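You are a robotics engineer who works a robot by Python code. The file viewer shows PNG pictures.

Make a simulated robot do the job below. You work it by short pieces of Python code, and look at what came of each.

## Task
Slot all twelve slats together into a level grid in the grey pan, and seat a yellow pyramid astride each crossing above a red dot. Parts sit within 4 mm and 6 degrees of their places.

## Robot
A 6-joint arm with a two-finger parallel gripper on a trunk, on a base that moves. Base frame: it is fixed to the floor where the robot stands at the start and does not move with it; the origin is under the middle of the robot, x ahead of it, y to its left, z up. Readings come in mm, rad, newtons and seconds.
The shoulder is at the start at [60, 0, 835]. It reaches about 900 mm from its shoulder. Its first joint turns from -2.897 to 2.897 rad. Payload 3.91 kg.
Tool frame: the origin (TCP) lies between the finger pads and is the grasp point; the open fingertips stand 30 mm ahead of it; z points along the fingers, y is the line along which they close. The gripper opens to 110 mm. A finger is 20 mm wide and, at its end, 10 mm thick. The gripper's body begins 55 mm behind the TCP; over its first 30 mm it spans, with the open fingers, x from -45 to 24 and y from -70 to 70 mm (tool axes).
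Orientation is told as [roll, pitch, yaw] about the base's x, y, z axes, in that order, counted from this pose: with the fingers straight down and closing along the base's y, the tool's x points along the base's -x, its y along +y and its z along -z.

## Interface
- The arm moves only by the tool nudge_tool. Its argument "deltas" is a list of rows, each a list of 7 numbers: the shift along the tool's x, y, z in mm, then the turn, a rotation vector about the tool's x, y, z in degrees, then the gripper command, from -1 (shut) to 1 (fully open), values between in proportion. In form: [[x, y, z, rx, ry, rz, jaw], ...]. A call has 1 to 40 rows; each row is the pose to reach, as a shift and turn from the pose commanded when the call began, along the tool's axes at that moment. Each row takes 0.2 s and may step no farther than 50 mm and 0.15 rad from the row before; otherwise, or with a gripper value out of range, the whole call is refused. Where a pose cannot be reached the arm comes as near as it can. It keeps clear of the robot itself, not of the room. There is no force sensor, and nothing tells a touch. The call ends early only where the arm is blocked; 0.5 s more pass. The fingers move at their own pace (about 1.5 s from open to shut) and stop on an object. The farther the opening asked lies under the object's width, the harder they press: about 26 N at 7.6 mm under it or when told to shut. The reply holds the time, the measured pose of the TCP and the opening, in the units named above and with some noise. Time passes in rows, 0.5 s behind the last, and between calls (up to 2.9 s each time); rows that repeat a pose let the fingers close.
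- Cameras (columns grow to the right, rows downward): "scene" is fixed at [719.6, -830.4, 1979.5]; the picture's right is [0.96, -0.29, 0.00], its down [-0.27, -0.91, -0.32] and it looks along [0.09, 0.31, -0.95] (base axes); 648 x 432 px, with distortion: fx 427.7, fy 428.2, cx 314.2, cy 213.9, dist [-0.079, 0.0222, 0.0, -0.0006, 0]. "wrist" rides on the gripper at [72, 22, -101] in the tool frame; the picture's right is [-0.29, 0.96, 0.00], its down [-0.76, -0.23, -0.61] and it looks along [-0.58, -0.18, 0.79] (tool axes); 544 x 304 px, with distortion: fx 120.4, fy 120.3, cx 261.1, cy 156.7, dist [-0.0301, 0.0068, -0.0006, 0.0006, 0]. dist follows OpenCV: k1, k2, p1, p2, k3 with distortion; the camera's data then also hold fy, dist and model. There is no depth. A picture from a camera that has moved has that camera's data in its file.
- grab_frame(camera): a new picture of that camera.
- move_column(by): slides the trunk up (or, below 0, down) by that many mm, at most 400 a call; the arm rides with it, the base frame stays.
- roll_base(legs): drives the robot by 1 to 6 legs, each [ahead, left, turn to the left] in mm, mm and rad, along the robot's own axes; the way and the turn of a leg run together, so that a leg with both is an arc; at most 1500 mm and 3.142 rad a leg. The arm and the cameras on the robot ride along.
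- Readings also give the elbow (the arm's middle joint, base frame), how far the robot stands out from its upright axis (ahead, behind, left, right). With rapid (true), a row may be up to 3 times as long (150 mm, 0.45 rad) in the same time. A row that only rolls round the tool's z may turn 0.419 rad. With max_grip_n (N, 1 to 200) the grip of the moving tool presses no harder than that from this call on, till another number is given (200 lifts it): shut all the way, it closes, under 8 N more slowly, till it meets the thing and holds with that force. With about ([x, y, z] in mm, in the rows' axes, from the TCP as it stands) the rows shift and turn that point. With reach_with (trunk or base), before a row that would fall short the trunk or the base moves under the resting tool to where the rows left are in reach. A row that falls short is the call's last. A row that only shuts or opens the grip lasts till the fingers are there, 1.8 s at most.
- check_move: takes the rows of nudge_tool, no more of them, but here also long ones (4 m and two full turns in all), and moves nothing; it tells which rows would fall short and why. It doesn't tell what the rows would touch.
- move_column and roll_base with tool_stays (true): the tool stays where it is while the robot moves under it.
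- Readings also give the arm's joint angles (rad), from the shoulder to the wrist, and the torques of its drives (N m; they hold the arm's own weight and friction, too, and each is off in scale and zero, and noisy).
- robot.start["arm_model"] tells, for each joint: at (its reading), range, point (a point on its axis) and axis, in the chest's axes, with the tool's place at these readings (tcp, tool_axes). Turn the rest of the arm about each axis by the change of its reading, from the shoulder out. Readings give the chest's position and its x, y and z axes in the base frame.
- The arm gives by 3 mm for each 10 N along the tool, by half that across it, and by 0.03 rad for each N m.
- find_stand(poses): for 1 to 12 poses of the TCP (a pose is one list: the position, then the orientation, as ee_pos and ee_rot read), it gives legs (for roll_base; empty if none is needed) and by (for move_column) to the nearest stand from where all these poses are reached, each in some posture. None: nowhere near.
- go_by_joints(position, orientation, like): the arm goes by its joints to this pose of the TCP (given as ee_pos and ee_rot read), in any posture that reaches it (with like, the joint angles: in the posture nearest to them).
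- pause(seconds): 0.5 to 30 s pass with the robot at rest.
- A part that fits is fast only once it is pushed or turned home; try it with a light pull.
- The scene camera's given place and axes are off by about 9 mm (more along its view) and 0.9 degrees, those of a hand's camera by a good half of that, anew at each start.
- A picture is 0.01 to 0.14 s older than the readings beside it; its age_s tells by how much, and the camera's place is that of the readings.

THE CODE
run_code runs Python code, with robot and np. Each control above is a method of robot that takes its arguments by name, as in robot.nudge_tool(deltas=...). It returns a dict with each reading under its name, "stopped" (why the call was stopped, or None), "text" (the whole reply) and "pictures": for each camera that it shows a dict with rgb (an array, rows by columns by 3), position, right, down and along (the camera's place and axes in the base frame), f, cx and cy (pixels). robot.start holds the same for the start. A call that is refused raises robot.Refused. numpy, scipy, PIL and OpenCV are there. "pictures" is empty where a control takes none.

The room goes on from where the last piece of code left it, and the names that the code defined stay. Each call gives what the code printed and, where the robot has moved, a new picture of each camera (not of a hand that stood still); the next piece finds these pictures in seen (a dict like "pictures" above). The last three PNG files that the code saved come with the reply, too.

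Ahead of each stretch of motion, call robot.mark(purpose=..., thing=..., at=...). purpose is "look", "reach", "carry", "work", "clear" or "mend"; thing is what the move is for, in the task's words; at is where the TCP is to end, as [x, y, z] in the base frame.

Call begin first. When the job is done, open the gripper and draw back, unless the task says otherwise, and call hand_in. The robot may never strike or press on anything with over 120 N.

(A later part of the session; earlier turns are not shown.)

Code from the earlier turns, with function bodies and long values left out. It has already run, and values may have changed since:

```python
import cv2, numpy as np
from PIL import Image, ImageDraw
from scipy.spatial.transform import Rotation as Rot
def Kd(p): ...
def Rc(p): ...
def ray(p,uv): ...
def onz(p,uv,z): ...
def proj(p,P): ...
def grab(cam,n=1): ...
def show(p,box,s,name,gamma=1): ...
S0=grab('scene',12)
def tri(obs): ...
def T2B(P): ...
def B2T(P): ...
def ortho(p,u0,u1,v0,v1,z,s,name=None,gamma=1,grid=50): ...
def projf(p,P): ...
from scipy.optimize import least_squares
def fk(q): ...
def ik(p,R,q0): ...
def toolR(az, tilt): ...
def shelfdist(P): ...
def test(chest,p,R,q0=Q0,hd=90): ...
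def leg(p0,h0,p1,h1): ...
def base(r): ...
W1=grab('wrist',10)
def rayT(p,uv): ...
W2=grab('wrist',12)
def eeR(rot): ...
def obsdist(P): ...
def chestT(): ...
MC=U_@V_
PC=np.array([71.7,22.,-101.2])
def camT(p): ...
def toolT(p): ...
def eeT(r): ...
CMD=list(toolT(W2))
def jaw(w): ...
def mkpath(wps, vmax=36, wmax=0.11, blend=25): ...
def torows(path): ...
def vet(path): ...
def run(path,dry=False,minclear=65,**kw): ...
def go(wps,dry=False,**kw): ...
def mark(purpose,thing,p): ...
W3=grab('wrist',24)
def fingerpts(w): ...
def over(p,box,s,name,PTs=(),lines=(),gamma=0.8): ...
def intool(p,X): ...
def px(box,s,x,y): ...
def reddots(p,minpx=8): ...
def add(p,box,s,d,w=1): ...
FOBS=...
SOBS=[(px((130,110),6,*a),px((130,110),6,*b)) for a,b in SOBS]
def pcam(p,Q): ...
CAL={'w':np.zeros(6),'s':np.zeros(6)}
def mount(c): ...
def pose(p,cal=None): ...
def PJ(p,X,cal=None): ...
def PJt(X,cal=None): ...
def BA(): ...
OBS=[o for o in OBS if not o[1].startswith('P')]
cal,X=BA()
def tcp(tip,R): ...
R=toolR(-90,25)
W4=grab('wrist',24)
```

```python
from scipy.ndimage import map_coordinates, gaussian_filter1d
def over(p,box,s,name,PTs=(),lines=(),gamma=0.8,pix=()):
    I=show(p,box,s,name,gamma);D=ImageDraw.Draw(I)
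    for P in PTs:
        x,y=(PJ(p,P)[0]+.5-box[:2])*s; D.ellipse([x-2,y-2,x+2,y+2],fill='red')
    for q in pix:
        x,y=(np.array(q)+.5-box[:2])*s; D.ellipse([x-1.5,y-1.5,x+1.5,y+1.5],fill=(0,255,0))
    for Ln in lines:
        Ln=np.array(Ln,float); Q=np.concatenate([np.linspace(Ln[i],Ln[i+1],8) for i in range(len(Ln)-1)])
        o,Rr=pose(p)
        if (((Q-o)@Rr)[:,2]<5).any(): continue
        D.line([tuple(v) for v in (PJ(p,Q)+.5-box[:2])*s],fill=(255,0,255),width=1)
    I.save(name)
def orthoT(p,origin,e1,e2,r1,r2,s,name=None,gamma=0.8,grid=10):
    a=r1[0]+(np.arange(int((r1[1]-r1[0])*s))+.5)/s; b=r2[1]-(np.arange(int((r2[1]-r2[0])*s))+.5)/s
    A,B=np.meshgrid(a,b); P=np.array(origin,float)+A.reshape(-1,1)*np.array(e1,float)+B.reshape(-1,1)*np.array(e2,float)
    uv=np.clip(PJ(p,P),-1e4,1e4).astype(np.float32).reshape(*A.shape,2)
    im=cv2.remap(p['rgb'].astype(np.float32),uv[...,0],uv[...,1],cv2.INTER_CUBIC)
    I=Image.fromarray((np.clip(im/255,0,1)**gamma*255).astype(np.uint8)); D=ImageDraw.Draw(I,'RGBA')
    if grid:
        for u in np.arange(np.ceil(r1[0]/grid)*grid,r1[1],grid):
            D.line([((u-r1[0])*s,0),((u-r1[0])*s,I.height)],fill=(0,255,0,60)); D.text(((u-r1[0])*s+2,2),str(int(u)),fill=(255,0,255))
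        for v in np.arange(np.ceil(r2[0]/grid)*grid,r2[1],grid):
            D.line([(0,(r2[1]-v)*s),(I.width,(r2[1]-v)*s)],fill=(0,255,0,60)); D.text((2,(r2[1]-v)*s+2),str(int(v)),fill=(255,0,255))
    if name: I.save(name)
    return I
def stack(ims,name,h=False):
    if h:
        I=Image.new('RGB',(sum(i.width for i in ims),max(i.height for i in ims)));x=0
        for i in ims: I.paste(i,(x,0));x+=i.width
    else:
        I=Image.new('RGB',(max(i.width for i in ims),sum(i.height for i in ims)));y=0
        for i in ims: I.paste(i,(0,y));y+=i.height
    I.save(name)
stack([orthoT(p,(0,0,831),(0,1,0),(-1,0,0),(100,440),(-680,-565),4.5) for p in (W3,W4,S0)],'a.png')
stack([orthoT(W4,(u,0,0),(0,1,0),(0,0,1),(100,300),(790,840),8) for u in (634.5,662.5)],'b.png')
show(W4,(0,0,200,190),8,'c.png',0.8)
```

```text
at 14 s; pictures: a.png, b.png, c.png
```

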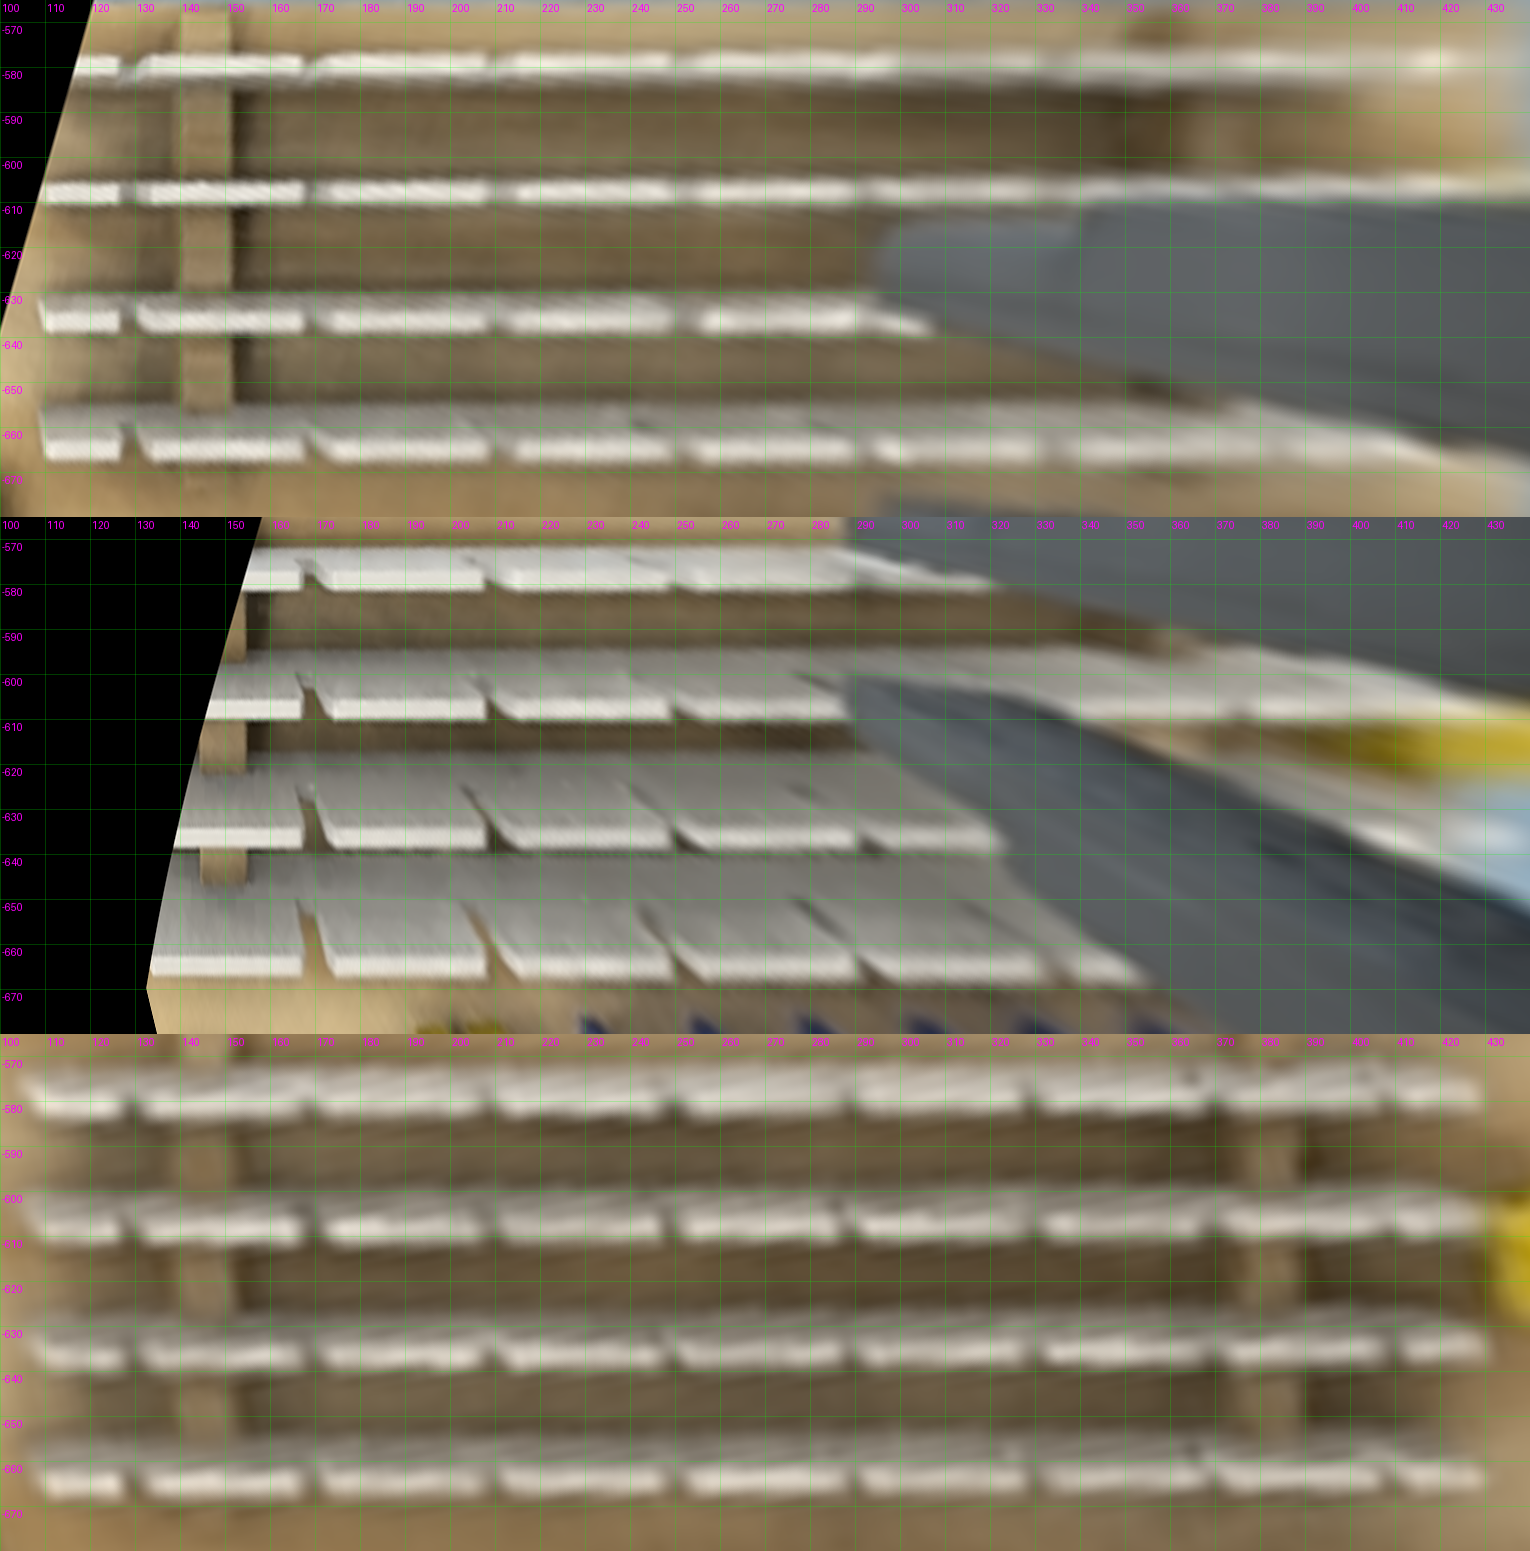

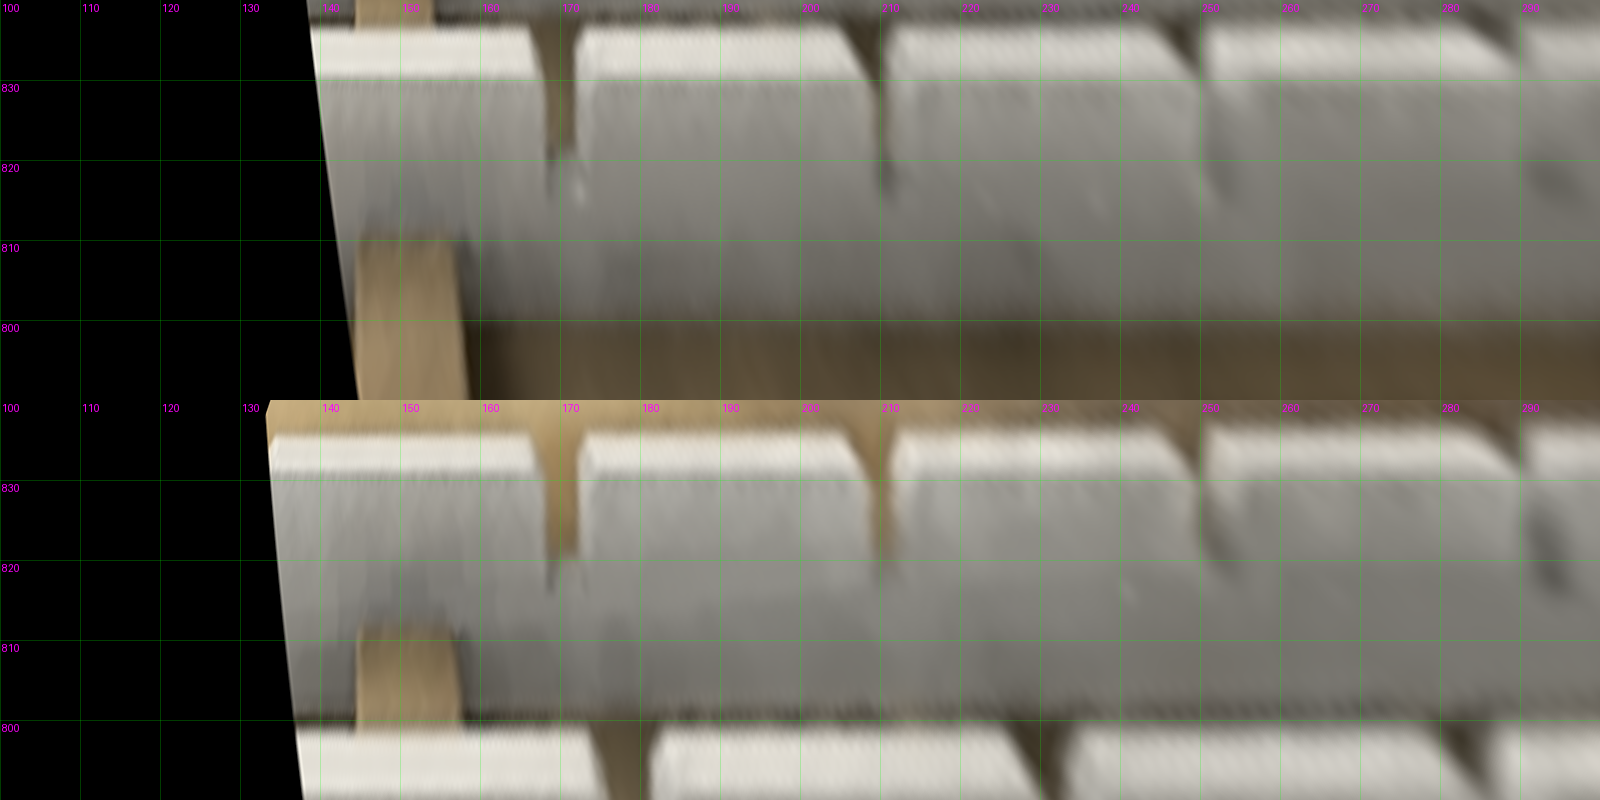

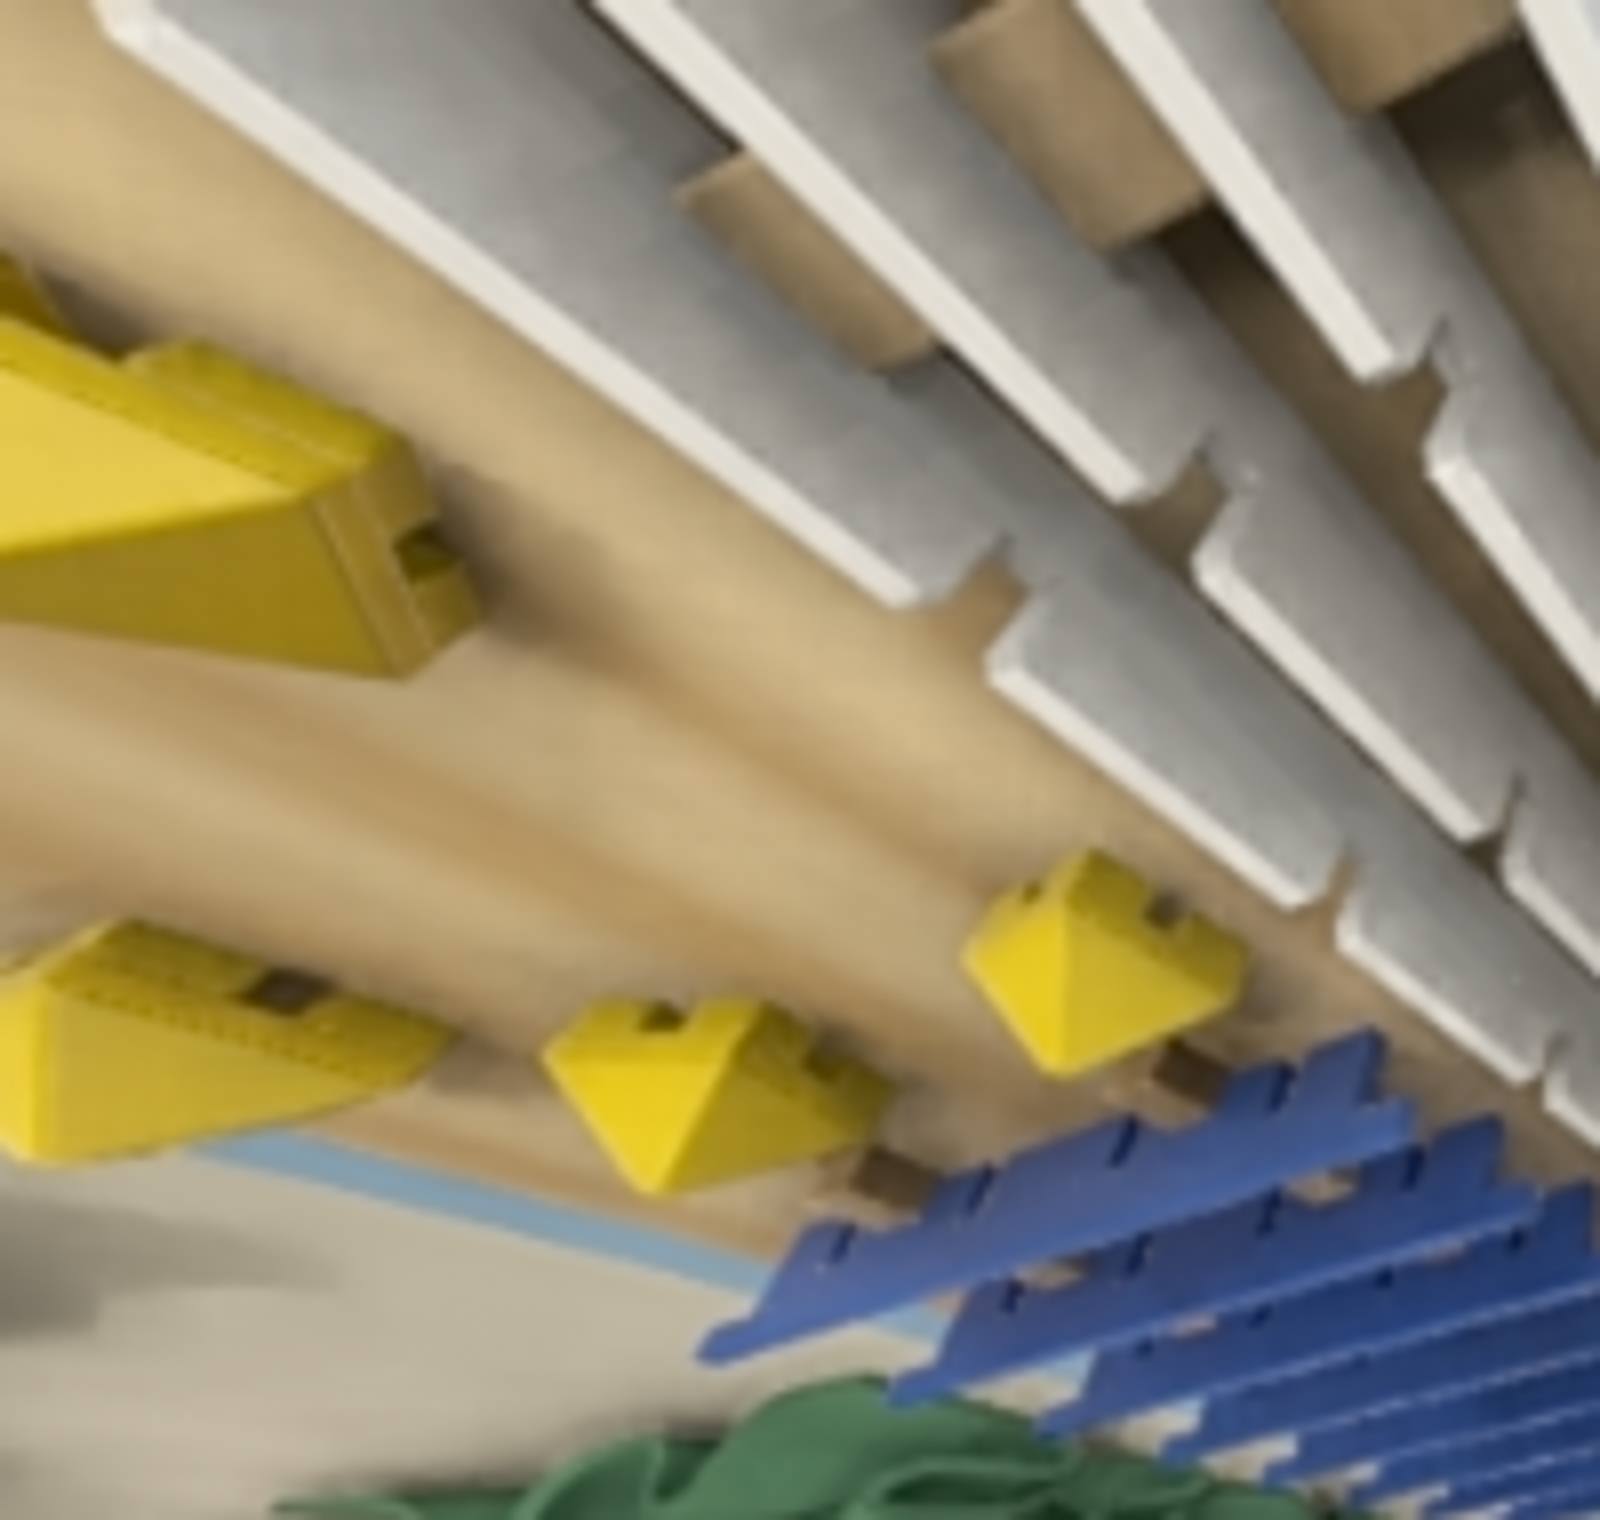

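```python
def rz(a): c,s=np.cos(a),np.sin(a); return np.array([[c,-s,0],[s,c,0],[0,0,1.]])
def boxc(lo,hi): return np.array([[x,y,z] for x in (lo[0],hi[0]) for y in (lo[1],hi[1]) for z in (lo[2],hi[2])],float)
def gmask(w,dil=2):
    m=np.zeros((304,544),np.uint8)
    cv2.fillPoly(m,[np.array([(92,304),(130,245),(140,235),(161,202),(345,163),(374,196),(373,204),(385,212),(462,304)],np.int32)],1)
    for s in (-1,1):
        for lo,hi in (((-10.5,w/2,4),(10.5,w/2+11,30.5)),((-10.5,w/2,-55),(10.5,w/2+17,8)),((-22,w/2,-70),(22,w/2+18,-53))):
            if hi[2]<0 and w<80: continue
            cv2.fillConvexPoly(m,cv2.convexHull(PJt(boxc(lo,hi)*[1,s,1]).round().astype(np.int32)),1)
    return cv2.dilate(m,np.ones((2*dil+1,2*dil+1),np.uint8))
def blocked(o,P,boxes,back=0.6):
    d=P-o; Ln=np.linalg.norm(d,axis=1); out=np.zeros(len(P),bool)
    for c,Rb,h in boxes:
        oo=(o-c)@Rb; dd=d@Rb; dd=np.where(np.abs(dd)<1e-9,1e-9,dd); h=np.array(h)-0.15
        t1=(-h-oo)/dd;t2=(h-oo)/dd; tn=np.minimum(t1,t2).max(1); tf=np.maximum(t1,t2).min(1)
        out|=(tn<tf)&(tf>0)&(tn<1-back/Ln)
    return out
def measure(p,segs,boxes,use=None,rng=2.0,step=3.,thr=5,sep=2.3,o_R=None,pj=None,mask=None):
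    o,Rr=o_R or pose(p); pj=pj or (lambda X:pcam(p,(X-o)@Rr)); H,Wd=p['rgb'].shape[:2]
    if mask is None: mask=p.get('mask')
    A=segs[:,0];B=segs[:,1]; si=[];tt=[]
    fine=np.linspace(0,1,41)
    for i in range(len(segs)):
        Xs=A[i]+fine[:,None]*(B[i]-A[i]); 
        uv=pj(Xs); ok=(((Xs-o)@Rr)[:,2]>10)&(uv[:,0]>-20)&(uv[:,0]<Wd+20)&(uv[:,1]>-20)&(uv[:,1]<H+20)
        if ok.sum()<2: continue
        f_=fine[ok]; cl=np.r_[0,np.cumsum(np.linalg.norm(np.diff(uv[ok],axis=0),axis=1))]
        n=max(int(cl[-1]/0.75),1); t=np.interp((np.arange(n)+.5)/n*cl[-1],cl,f_); si+=[i]*n; tt+=list(t)
    if not si: return None
    si=np.array(si);tt=np.array(tt); X=A[si]+tt[:,None]*(B[si]-A[si]); uv=pj(X)
    e=(B-A)[si]; e/=np.linalg.norm(e,axis=1)[:,None]; tg=pj(X+e*.3)-uv; tg/=np.linalg.norm(tg,axis=1)[:,None]+1e-9; nr=np.c_[-tg[:,1],tg[:,0]]
    vis=(uv[:,0]>4)&(uv[:,0]<Wd-5)&(uv[:,1]>4)&(uv[:,1]<H-5)&~blocked(o,X,boxes)
    if mask is not None: vis&=mask[np.clip(uv[:,1].round().astype(int),0,H-1),np.clip(uv[:,0].round().astype(int),0,Wd-1)]==0
    si,tt,uv,tg,nr=si[vis],tt[vis],uv[vis],tg[vis],nr[vis]
    if len(si)==0: return None
    from scipy.spatial import cKDTree
    tr=cKDTree(uv); keep=[]; k=max(int(step/0.75),1)
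    for i in np.unique(si):
        if use is not None and not use[i]: continue
        idx=np.where(si==i)[0]
        for j in idx[(len(idx)%k)//2+k//2 if len(idx)>k else len(idx)//2::k]:
            nb=np.array(tr.query_ball_point(uv[j],sep+.5)); dv=uv[nb]-uv[j]
            dn=np.abs(dv@nr[j]); dt=np.abs(dv@tg[j])
            if ((si[nb]!=i)&(dn>0.45)&(dn<sep)&(dt<0.9)).any(): continue
            keep.append(j)
    if not keep: return None
    keep=np.array(keep); si,tt,uv,tg,nr=si[keep],tt[keep],uv[keep],tg[keep],nr[keep]
    if '_sp' not in p:
        from scipy.ndimage import spline_filter
        p['_sp']=[spline_filter(p['rgb'][...,c].astype(float),3,mode='nearest') for c in range(3)]
    ds=np.arange(-rng-2,rng+2.01,.125); prof=0
    for a in (-.7,0,.7):
        G=uv[:,None,:]+ds[None,:,None]*nr[:,None,:]+a*tg[:,None,:]
        prof=prof+np.stack([map_coordinates(p['_sp'][c],[G[...,1],G[...,0]],order=3,prefilter=False,mode='nearest') for c in range(3)],-1)/3
    g=gaussian_filter1d(prof,4,axis=1,order=1)*8; g=np.sqrt((g**2).mean(-1))
    pk=(g[:,1:-1]>=g[:,:-2])&(g[:,1:-1]>g[:,2:])&(np.abs(ds[1:-1])<=rng)[None]
    sc=np.where(pk,g[:,1:-1]*np.exp(-.5*(ds[1:-1]/(rng*.8))**2),0); j=sc.argmax(1)+1; ar=np.arange(len(j))
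    ok=(sc.max(1)>0)&(g[ar,j]>thr); den=g[ar,j-1]-2*g[ar,j]+g[ar,j+1]
    d=ds[j]+.125*.5*(g[ar,j-1]-g[ar,j+1])/np.where(np.abs(den)<1e-9,-1,den)
    if not ok.any(): return None
    return dict(si=si[ok],t=tt[ok],uv=(uv+d[:,None]*nr)[ok],n=nr[ok],g=g[ar,j][ok],d=d[ok])
def resid(m,segs,pj):
    X=segs[m['si'],0]+m['t'][:,None]*(segs[m['si'],1]-segs[m['si'],0]); return ((pj(X)-m['uv'])*m['n']).sum(1)
# part models, local frames: x along, z=0 at the top edge
def white_local(G):
    t=G['wt']/2;h=G['wh'];m=G['wm']/2;pp=G['pitch'];Lh=G['wL']/2; S=[]
    xs=[-Lh]+[x for k in range(8) for x in ((k-3.5)*pp-m,(k-3.5)*pp+m)]+[Lh]
    for k in range(9):
        a,b=xs[2*k],xs[2*k+1]
        S+=[[(a+1,-t,0),(b-1,-t,0)],[(a+1,t,0),(b-1,t,0)],[(a,-t*.7,0),(a,t*.7,0)],[(b,-t*.7,0),(b,t*.7,0)]]
    for y in (-t,t): S+=[[(-Lh,y,-h),(Lh,y,-h)],[(-Lh,y,-h),(-Lh,y,0)],[(Lh,y,-h),(Lh,y,0)]]
    return np.array(S,float)
def pan_local(G):
    a=G['pL']/2;b=G['pW']/2;w=G['pw'];zr=G['zrim'];zb=G['zt'];zf=G['zf'];S=[]
    for aa,bb,z in ((a,b,zr),(a-w,b-w,zr),(a,b,zb),(a-w,b-w,zf)):
        c=[(-aa,-bb,z),(aa,-bb,z),(aa,bb,z),(-aa,bb,z)]; S+=[[c[i],c[(i+1)%4]] for i in range(4)]
    for sx in (-1,1):
        for sy in (-1,1): S.append([(sx*a,sy*b,zb),(sx*a,sy*b,zr)])
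    for x in (-3.5,-.5,.5,3.5):
        for y in (-1.5,1.5):
            for k in range(16):
                an=k*np.pi/8; c=np.array([x*G['pitch']+G['dr']*np.cos(an),y*G['pitch']+G['dr']*np.sin(an),zf]); e=np.array([-np.sin(an),np.cos(an),0])*1.5
                S.append([c-e,c+e])
    return np.array(S,float)
def pan_pose(G): return np.array([G['pu'],G['pv'],0]),rz(G['pa']/1000)
def pan_boxes(G):
    c,Rp=pan_pose(G);a=G['pL']/2;b=G['pW']/2;w=G['pw'];zc=(G['zrim']+G['zt'])/2;hz=(G['zrim']-G['zt'])/2
    return [(c+Rp@[0,s*(b-w/2),zc],Rp,(a,w/2,hz)) for s in (-1,1)]+[(c+Rp@[s*(a-w/2),0,zc],Rp,(w/2,b,hz)) for s in (-1,1)]
def wrack_pose(G,i): return np.array([G[f'wu{i}'],G[f'wv{i}'],G['wz']]),rz(np.pi/2+G[f'wa{i}']/1000)
def board_segs(G):
    Rb=rz(G['ba']/1000);c=np.array([730,270,0]);z=G['zb']
    P=[(G['bl'],G['bb'],z),(G['bl'],G['bf'],z),(G['br'],G['bf'],z),(G['br'],G['bb'],z)]
    P=(np.array(P)-c)@Rb.T+c; return np.array([[P[0],P[1]],[P[1],P[2]],[P[2],P[3]]])
G=dict(wt=4,wh=30,wm=7,pitch=40,wL=319,wz=831,pL=328,pW=168,pw=3,zrim=824,zt=796,zf=800,dr=16,pu=325,pv=425,pa=-70,ba=0,bl=560.5,br=892,bf=55,bb=490,zb=801)
for i,u in enumerate((579.5,608,636.3,664.7)): G.update({f'wu{i}':u,f'wv{i}':269.5,f'wa{i}':0})
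for p,w in ((W1,110),(W2,110),(W3,20),(W4,20)): p['mask']=gmask(w)
S0['mask']=np.zeros((432,648),np.uint8); cv2.fillPoly(S0['mask'],[np.array([(280,140),(648,234),(648,0),(280,0)],np.int32)],1)
def xf(S,pr): return S@pr[1].T+pr[0]
over(W4,(290,40,544,180),6,'a.png',lines=xf(pan_local(G),pan_pose(G)))
over(W3,(305,70,505,170),7,'b.png',lines=xf(pan_local(G),pan_pose(G)))
over(S0,(280,130,430,230),9,'c.png',lines=xf(pan_local(G),pan_pose(G)))
```

```text
at 14 s; pictures: a.png, b.png, c.png
```

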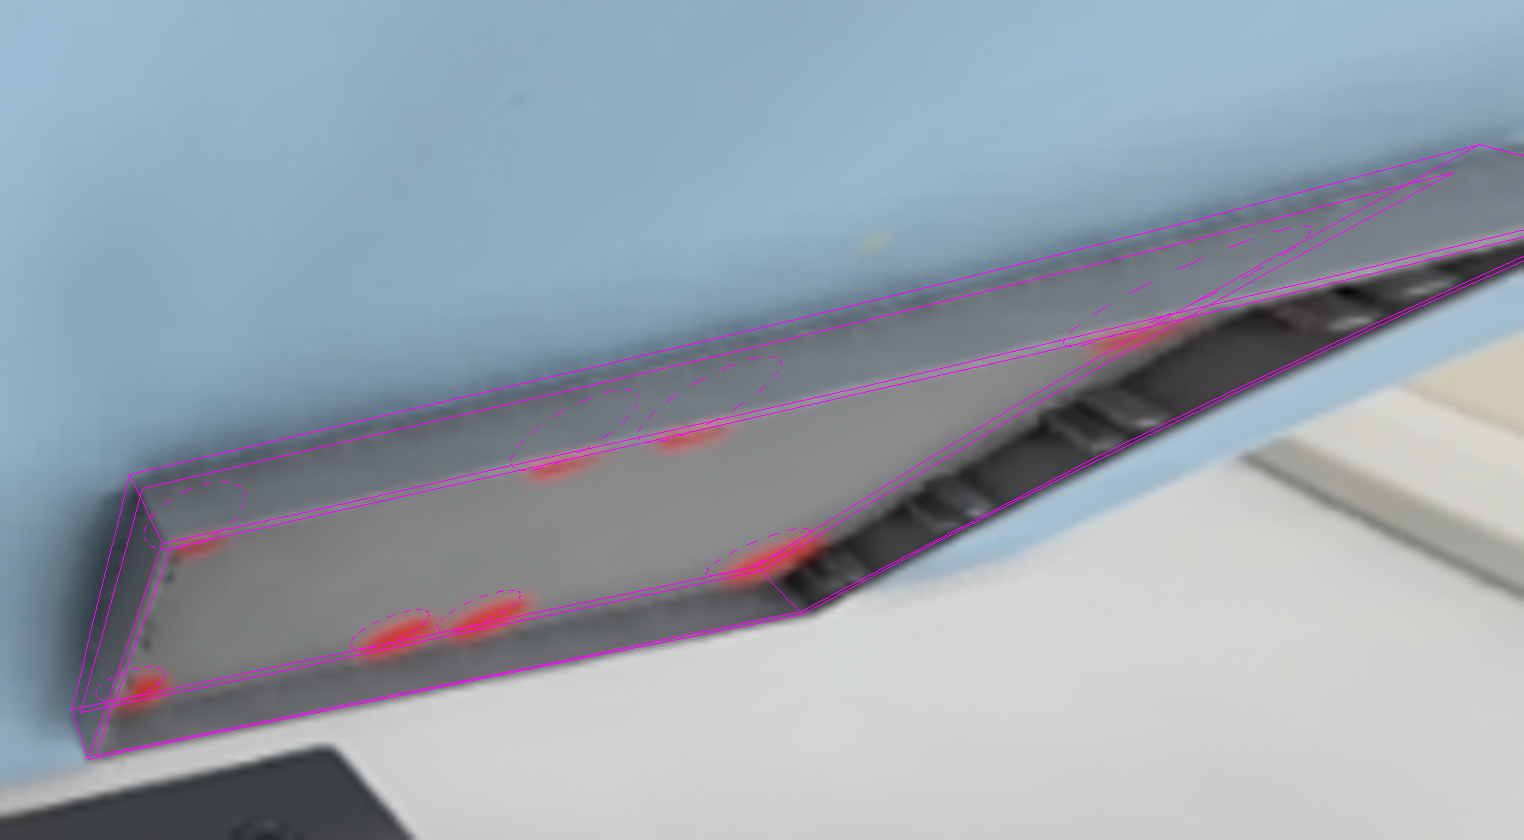

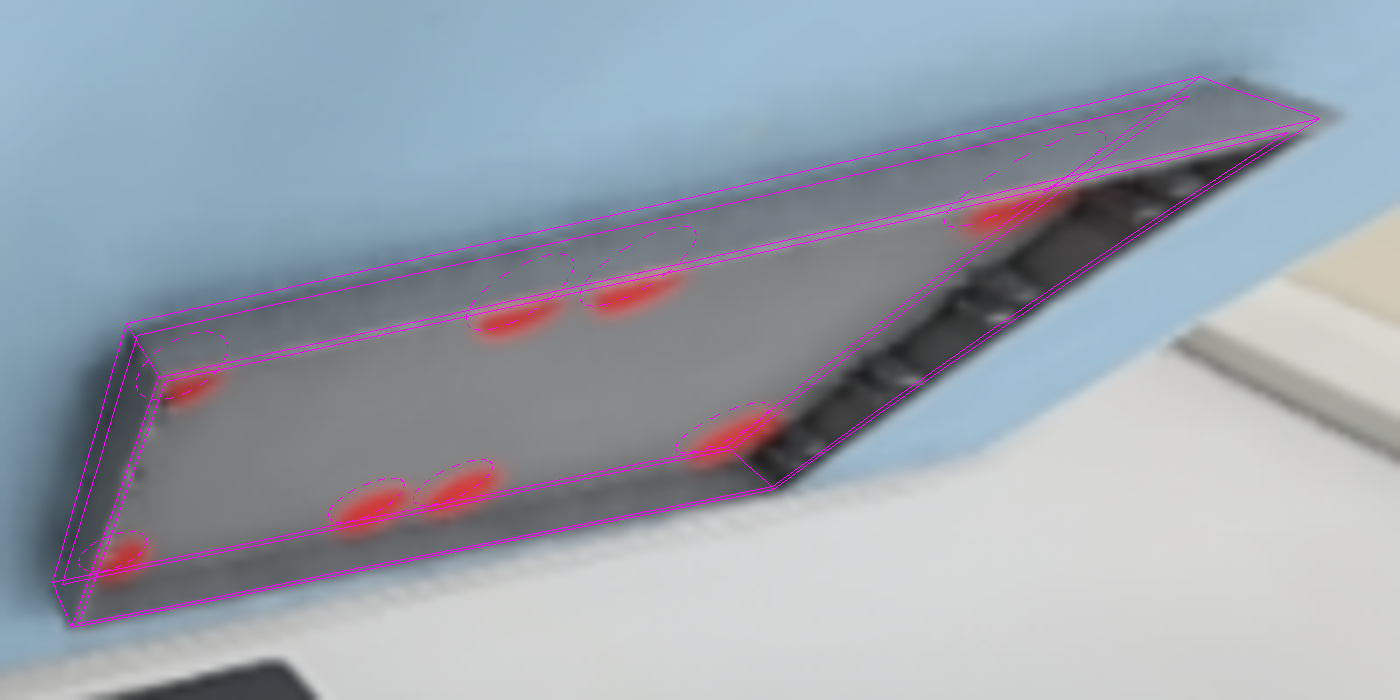

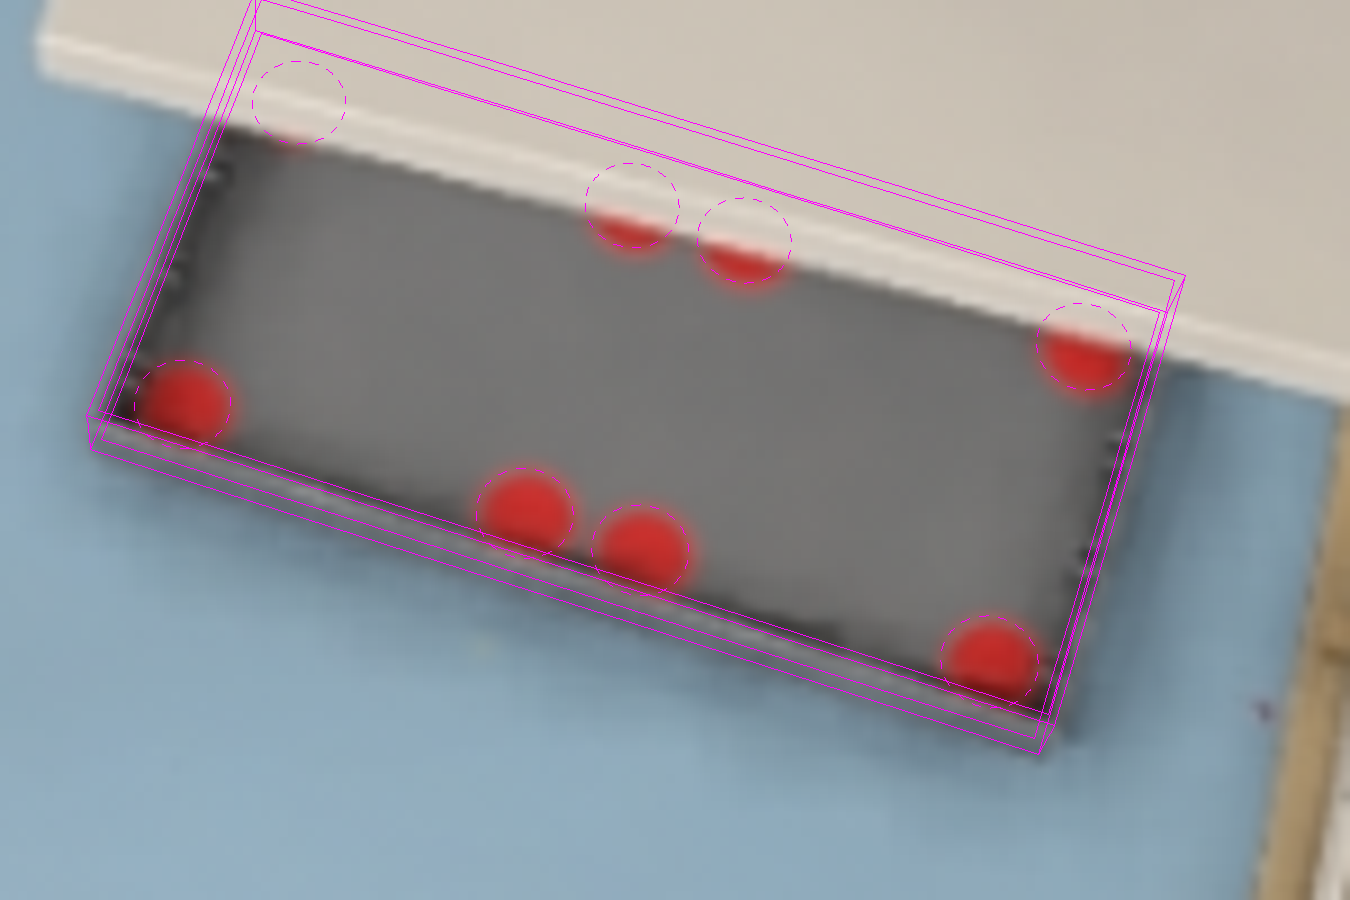

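```python
G.update(zf=803,zt=799,zb=801,zrim=824,pL=330,pu=324,pv=425)
for i in range(6): G[f'cw{i}']=CAL['w'][i]; G[f'cs{i}']=CAL['s'][i]
G.update(fa=9.8,fb=-9.5,fz=29.9,fy=0.9)
for i,Y in enumerate([(23,55.2,-54.8),(24,46,-63.5),(24,25.2,-63.5),(23,55.2,-73.5)]):
    for j in range(3): G[f'sy{i}{j}']=Y[j]
def calof(G): return {'w':np.array([G[f'cw{i}'] for i in range(6)]),'s':np.array([G[f'cs{i}'] for i in range(6)])}
def vpose(p,G):
    o,Rr=pose(p,calof(G)); n=p.get('name')
    if n and f'{n}_0' in G:
        d=np.array([G[f'{n}_{i}'] for i in range(6)]); return o+d[:3],Rot.from_rotvec(d[3:]/1000).as_matrix()@Rr
    return o,Rr
def wbox(G,pr): return (pr[0]+pr[1]@[0,0,-G['wh']/2],pr[1],(G['wL']/2,G['wt']/2,G['wh']/2))
def obj(G,name):
    if name=='pan': return xf(pan_local(G),pan_pose(G)),pan_boxes(G)
    if name=='board': return board_segs(G),[]
    if name[:2]=='wr':
        pr=wrack_pose(G,int(name[2])); return xf(white_local(G),pr),[wbox(G,pr)]
    return OBJ[name[:2]](G,name)
OBJ={}
def scene(G,p,cache=None):
    cache={} if cache is None else cache; S=[];Bx=[]
    for n in p['objs']:
        if n not in cache: cache[n]=obj(G,n)
        S.append(cache[n][0]);Bx+=cache[n][1]
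    return np.concatenate(S),Bx
PRI={**{f'cw{i}':(0,5 if i<3 else 9) for i in range(6)},**{f'cs{i}':(0,9 if i<3 else 16) for i in range(6)},'fa':(10,.7),'fb':(-10,.7),'fz':(30,.7),'fy':(0,.5),'pitch':(40,.1)}
def gfit(G,views,free,iters=3,rngs=(2.5,1.8,1.3),fingers=False,sig=0.5,verbose=True):
    G=dict(G); free=list(free)
    for it in range(iters):
        ms=[]
        for p in views:
            S,Bx=scene(G,p); ms.append(measure(p,S,Bx,rng=rngs[min(it,len(rngs)-1)],o_R=vpose(p,G)))
        x0=np.array([G[k] for k in free],float); G0=dict(G)
        def f(x):
            H=dict(G0);H.update(zip(free,x));cache={};o=[]
            for p,m in zip(views,ms):
                if m is None: continue
                oo,Rr=vpose(p,H); o.append(resid(m,scene(H,p,cache)[0],lambda X:pcam(p,(X-oo)@Rr))/sig*np.minimum(m['g']/14,1))
            if fingers:
                cal=calof(H)
                for k,s,w,uv in FOBS: o.append((PJt([H['fa'] if k=='ta' else H['fb'],s*(w/2+H['fy']),H['fz']],cal)[0]-uv)/0.3)
                for i,(a,b) in enumerate(SOBS):
                    Y=np.array([H[f'sy{i}{j}'] for j in range(3)]); o+=[(PJt(Y*[1,-1,1],cal)[0]-a)/0.3,(PJt(Y,cal)[0]-b)/0.3]
            e=np.concatenate(o); e=np.sign(e)*np.sqrt(1.0*np.log1p(e*e/1.0))
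            return np.r_[e,[(H[k]-PRI[k][0])/PRI[k][1] if k in PRI else (H[k]-G0[k])/20 for k in free]]
        s=least_squares(lambda d:f(x0+d),np.zeros(len(x0)),diff_step=None,max_nfev=12,x_scale='jac',method='trf',jac='2-point',ftol=1e-4)
        G.update(zip(free,x0+s.x))
    sd=np.sqrt(np.diag(np.linalg.pinv(s.jac.T@s.jac)))
    for p,m in zip(views,ms):
        p['_m']=m
        if m is not None and verbose:
            oo,Rr=vpose(p,G); e=resid(m,scene(G,p)[0],lambda X:pcam(p,(X-oo)@Rr)); print(p.get('name'),len(e),'mad %.2f'%(np.median(np.abs(e))*1.48),end='; ')
    if verbose: print(); print(', '.join(f'{k}={G[k]:.2f}±{d:.2f}' for k,d in zip(free,sd) if not k.startswith('sy')))
    return G
def viewfree(p,st,sr):
    ks=[f"{p['name']}_{i}" for i in range(6)]
    for i,k in enumerate(ks): G.setdefault(k,0.); PRI[k]=(0,st if i<3 else sr)
    return ks
allobj=['pan','board','wr0','wr1','wr2','wr3']
for n,p in (('S0',S0),('W1',W1),('W2',W2),('W3',W3),('W4',W4)): p['name']=n;p['objs']=allobj
CALF=[f'cw{i}' for i in range(6)]+['fa','fb','fz','fy']+[f'sy{i}{j}' for i in range(4) for j in range(3)]
free=CALF+[f'cs{i}' for i in range(6)]+'wt wh wm pitch wL wz pL pW zrim zt zf dr pu pv pa ba bl br bf zb'.split()+[f'w{c}{i}' for c in 'uva' for i in range(4)]
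for p in (W1,W2,W3,W4): free+=viewfree(p,.5,.8)
import time;t0=time.time()
G=gfit(G,[S0,W1,W2,W3,W4],free,fingers=True);print(time.time()-t0)
CAL.update(calof(G))
def gover(p,box,s,name,gamma=0.8,G_=None,pts=True,lines=True):
    H=G_ or G; S,Bx=scene(H,p); o,Rr=vpose(p,H); I=show(p,box,s,name,gamma); D=ImageDraw.Draw(I)
    if lines:
      for a,b in S:
        n=int(np.linalg.norm(b-a)/1.5)+2; X=np.linspace(a,b,n); ok=~blocked(o,X,Bx)&(((X-o)@Rr)[:,2]>10); uv=(pcam(p,(X-o)@Rr)+.5-box[:2])*s
        for i in range(n-1):
            if ok[i] and ok[i+1]: D.line([tuple(uv[i]),tuple(uv[i+1])],fill=(255,0,255))
    if pts and p.get('_m'):
        for q in (p['_m']['uv']+.5-box[:2])*s: D.ellipse([q[0]-1.5,q[1]-1.5,q[0]+1.5,q[1]+1.5],fill=(0,255,0))
    I.save(name); return I
gover(W4,(290,40,544,180),6,'a.png');gover(W4,(0,0,290,180),5,'b.png');gover(W3,(170,0,505,180),4.5,'c.png')
```

```text
S0 308 mad 0.19; W1 83 mad 0.17; W2 187 mad 0.20; W3 664 mad 0.14; W4 848 mad 0.12; 
cw0=-0.51±0.64, cw1=4.12±0.30, cw2=3.19±1.01, cw3=-15.06±1.01, cw4=-5.51±1.25, cw5=-0.96±1.58, fa=9.68±0.52, fb=-9.56±0.52, fz=29.85±0.67, fy=0.98±0.26, cs0=1.65±4.19, cs1=6.92±5.32, cs2=0.91±2.78, cs3=2.90±4.33, cs4=-7.17±3.25, cs5=-8.96±2.09, wt=4.25±0.05, wh=29.64±0.17, wm=6.86±0.19, pitch=40.04±0.08, wL=322.12±0.93, wz=832.82±1.05, pL=330.02±1.03, pW=169.12±0.72, zrim=826.65±1.10, zt=800.68±1.15, zf=805.59±1.12, dr=15.41±0.21, pu=325.65±0.88, pv=422.26±1.30, pa=-74.76±2.04, ba=2.84±1.83, bl=558.91±0.44, br=890.21±0.76, bf=54.74±0.85, zb=801.99±1.11, wu0=578.92±0.44, wu1=607.18±0.43, wu2=635.27±0.45, wu3=663.48±0.47, wv0=269.68±0.93, wv1=269.97±0.93, wv2=270.06±0.93, wv3=270.22±0.94, wa0=2.74±2.13, wa1=2.10±1.99, wa2=2.87±2.06, wa3=1.61±2.11, W1_0=0.18±0.43, W1_1=-0.17±0.41, W1_2=0.18±0.44, W1_3=0.03±0.71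, W1_4=-0.05±0.70, W1_5=0.00±0.69, W2_0=-0.27±0.40, W2_1=0.20±0.39, W2_2=0.04±0.43, W2_3=0.11±0.70, W2_4=0.23±0.68, W2_5=0.20±0.64, W3_0=-0.33±0.32, W3_1=0.29±0.34, W3_2=-0.60±0.33, W3_3=-0.17±0.67, W3_4=-0.07±0.57, W3_5=0.37±0.61, W4_0=0.42±0.38, W4_1=-0.34±0.37, W4_2=0.37±0.38, W4_3=0.06±0.68, W4_4=0.37±0.59, W4_5=-0.57±0.62
13.980198860168457
at 14 s; pictures: a.png, b.png, c.png
```

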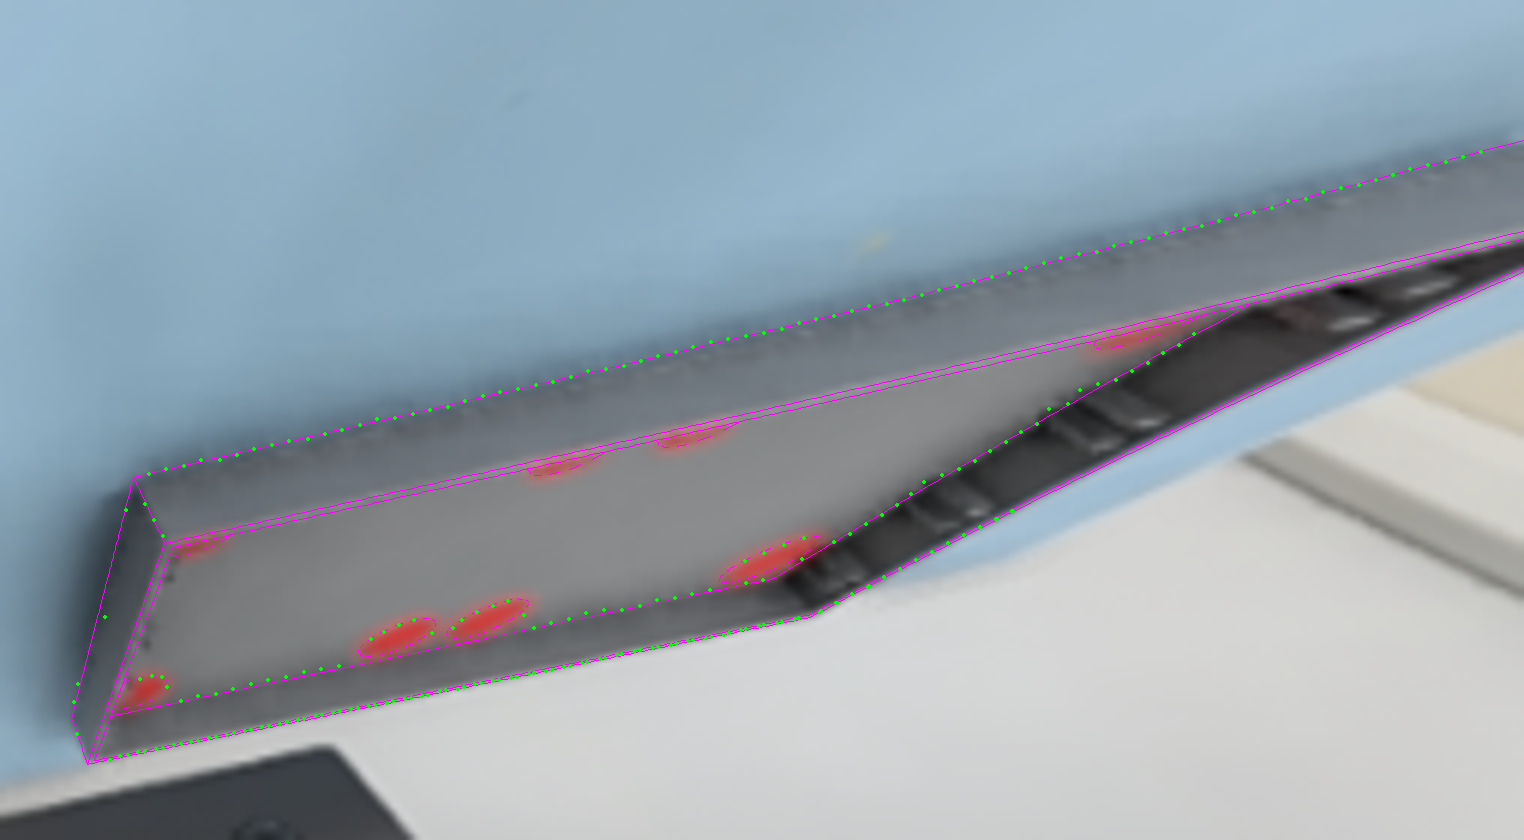

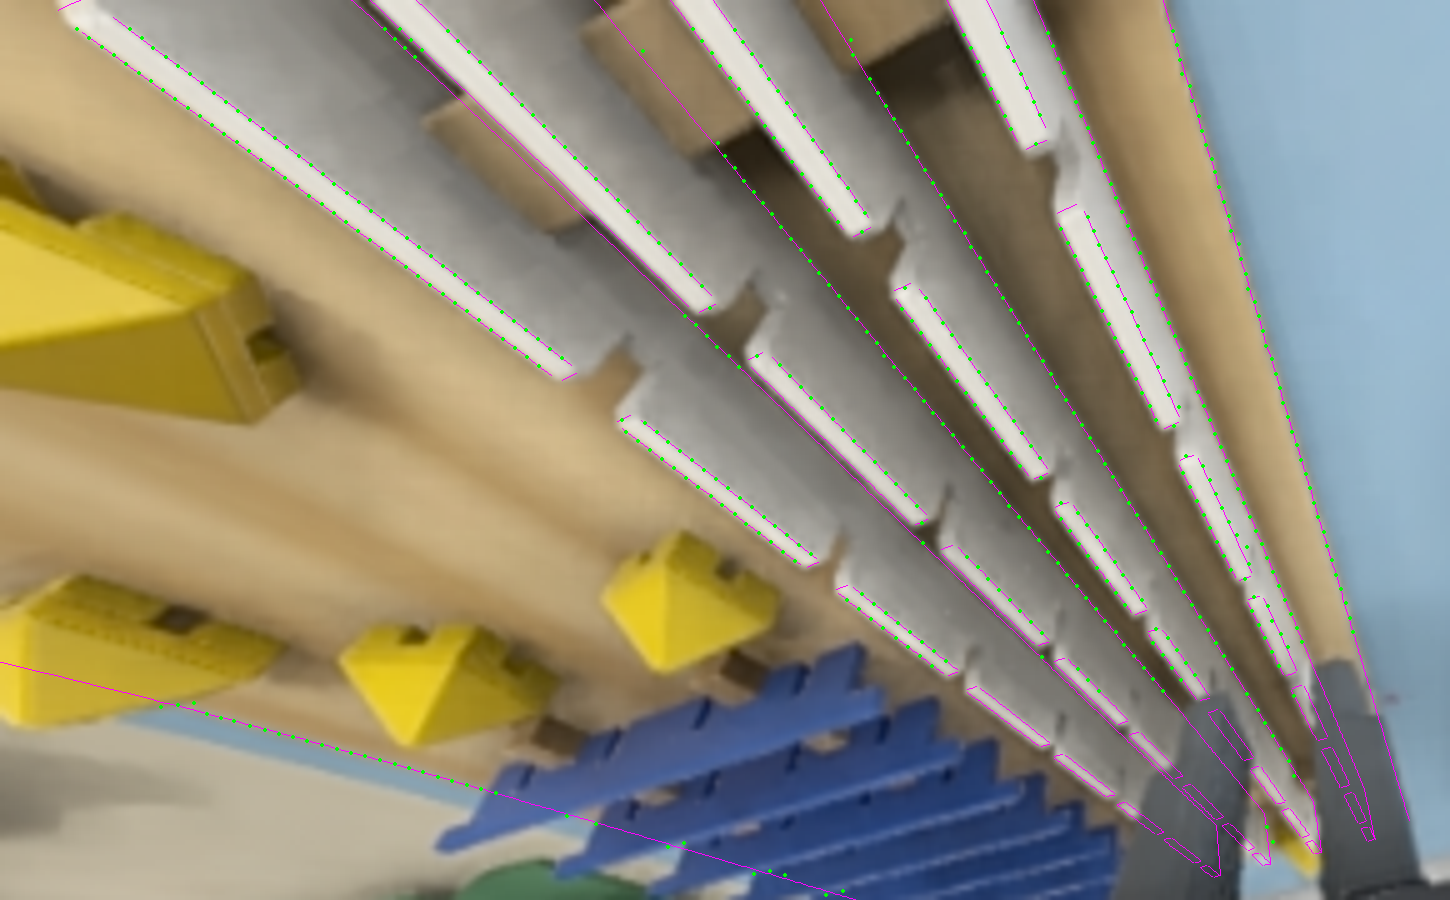

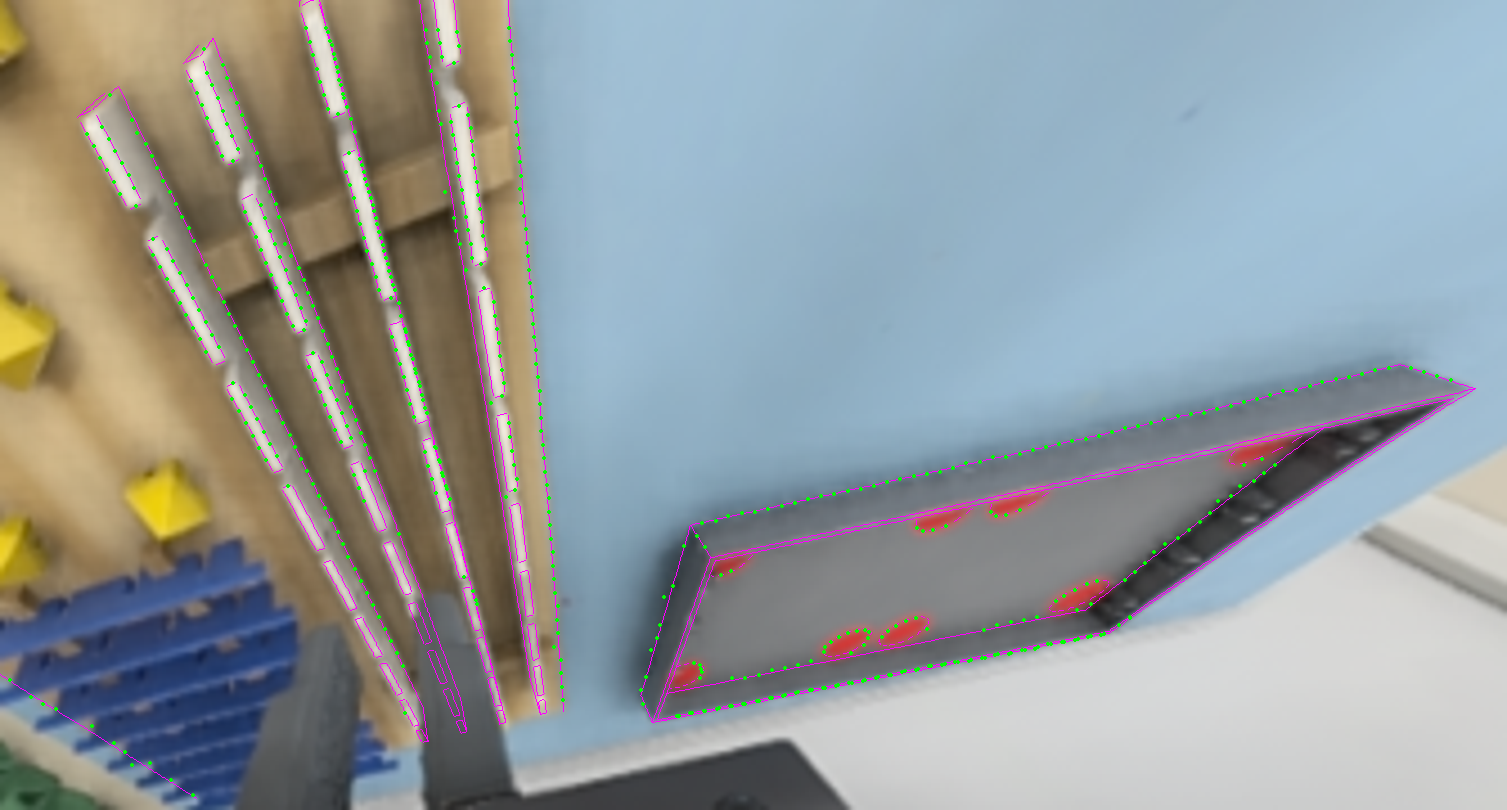

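```python
def vtool(p,G_=None):
    H=G_ or G; o,Rr=vpose(p,H); a,M=mount(calof(H)['w']); Rt=Rr@M.T; return o-Rt@a,Rt
def rv(R): return np.degrees(Rot.from_matrix(R).as_rotvec())
pt,Rt=vtool(W4); off=pt-CMD[0]; print(off,rv(Rt@CMD[1].T))
R=toolR(-90+0.12,25)
tgt=tcp((G['wu0'],G['wv0']+3,G['wz']-15),R)-off
mark('reach','white slat',tgt)
path=mkpath([(tcp((G['wu0'],G['wv0']+2,G['wz']+8),R)-off,R,20),(tgt,R,20,14)])
path.append((tgt,R,-1.0))
r=run(path)
W5=grab('wrist',16); W5['name']='W5'; W5['mask']=gmask(4); W5['objs']=allobj
G=gfit(G,[W5],viewfree(W5,1,1.5)+['wu0','wv0','wa0'])
pt,Rt=vtool(W5); print(pt,pt-CMD[0],rv(Rt@CMD[1].T))
gover(W5,(100,0,400,200),5,'a.png')
```

```text
[-1.5  -0.84  0.86] [ 0.12  0.1  -0.01]
rows 5 clear 167 ikerr 0.0 min elbow 1.77 qend [ 0.11  0.34  1.8   0.08  0.57 -0.17]
t 16.0 stopped None w 3.4 ee [579.79 261.   845.6 ] dev [-0.66  0.16  1.45] [-0.08  0.16 -0.01] chest z 884.0
W5 928 mad 0.16; 
W5_0=-0.26±0.05, W5_1=-0.70±0.10, W5_2=-0.65±0.06, W5_3=0.63±0.52, W5_4=0.25±0.31, W5_5=0.47±0.52, wu0=578.54±0.14, wv0=269.36±0.21, wa0=2.31±1.48
[578.33 260.27 844.68] [-2.12 -0.57  0.53] [ 0.11  0.14 -0.1 ]
at 16 s; pictures: scene, wrist, a.png
```

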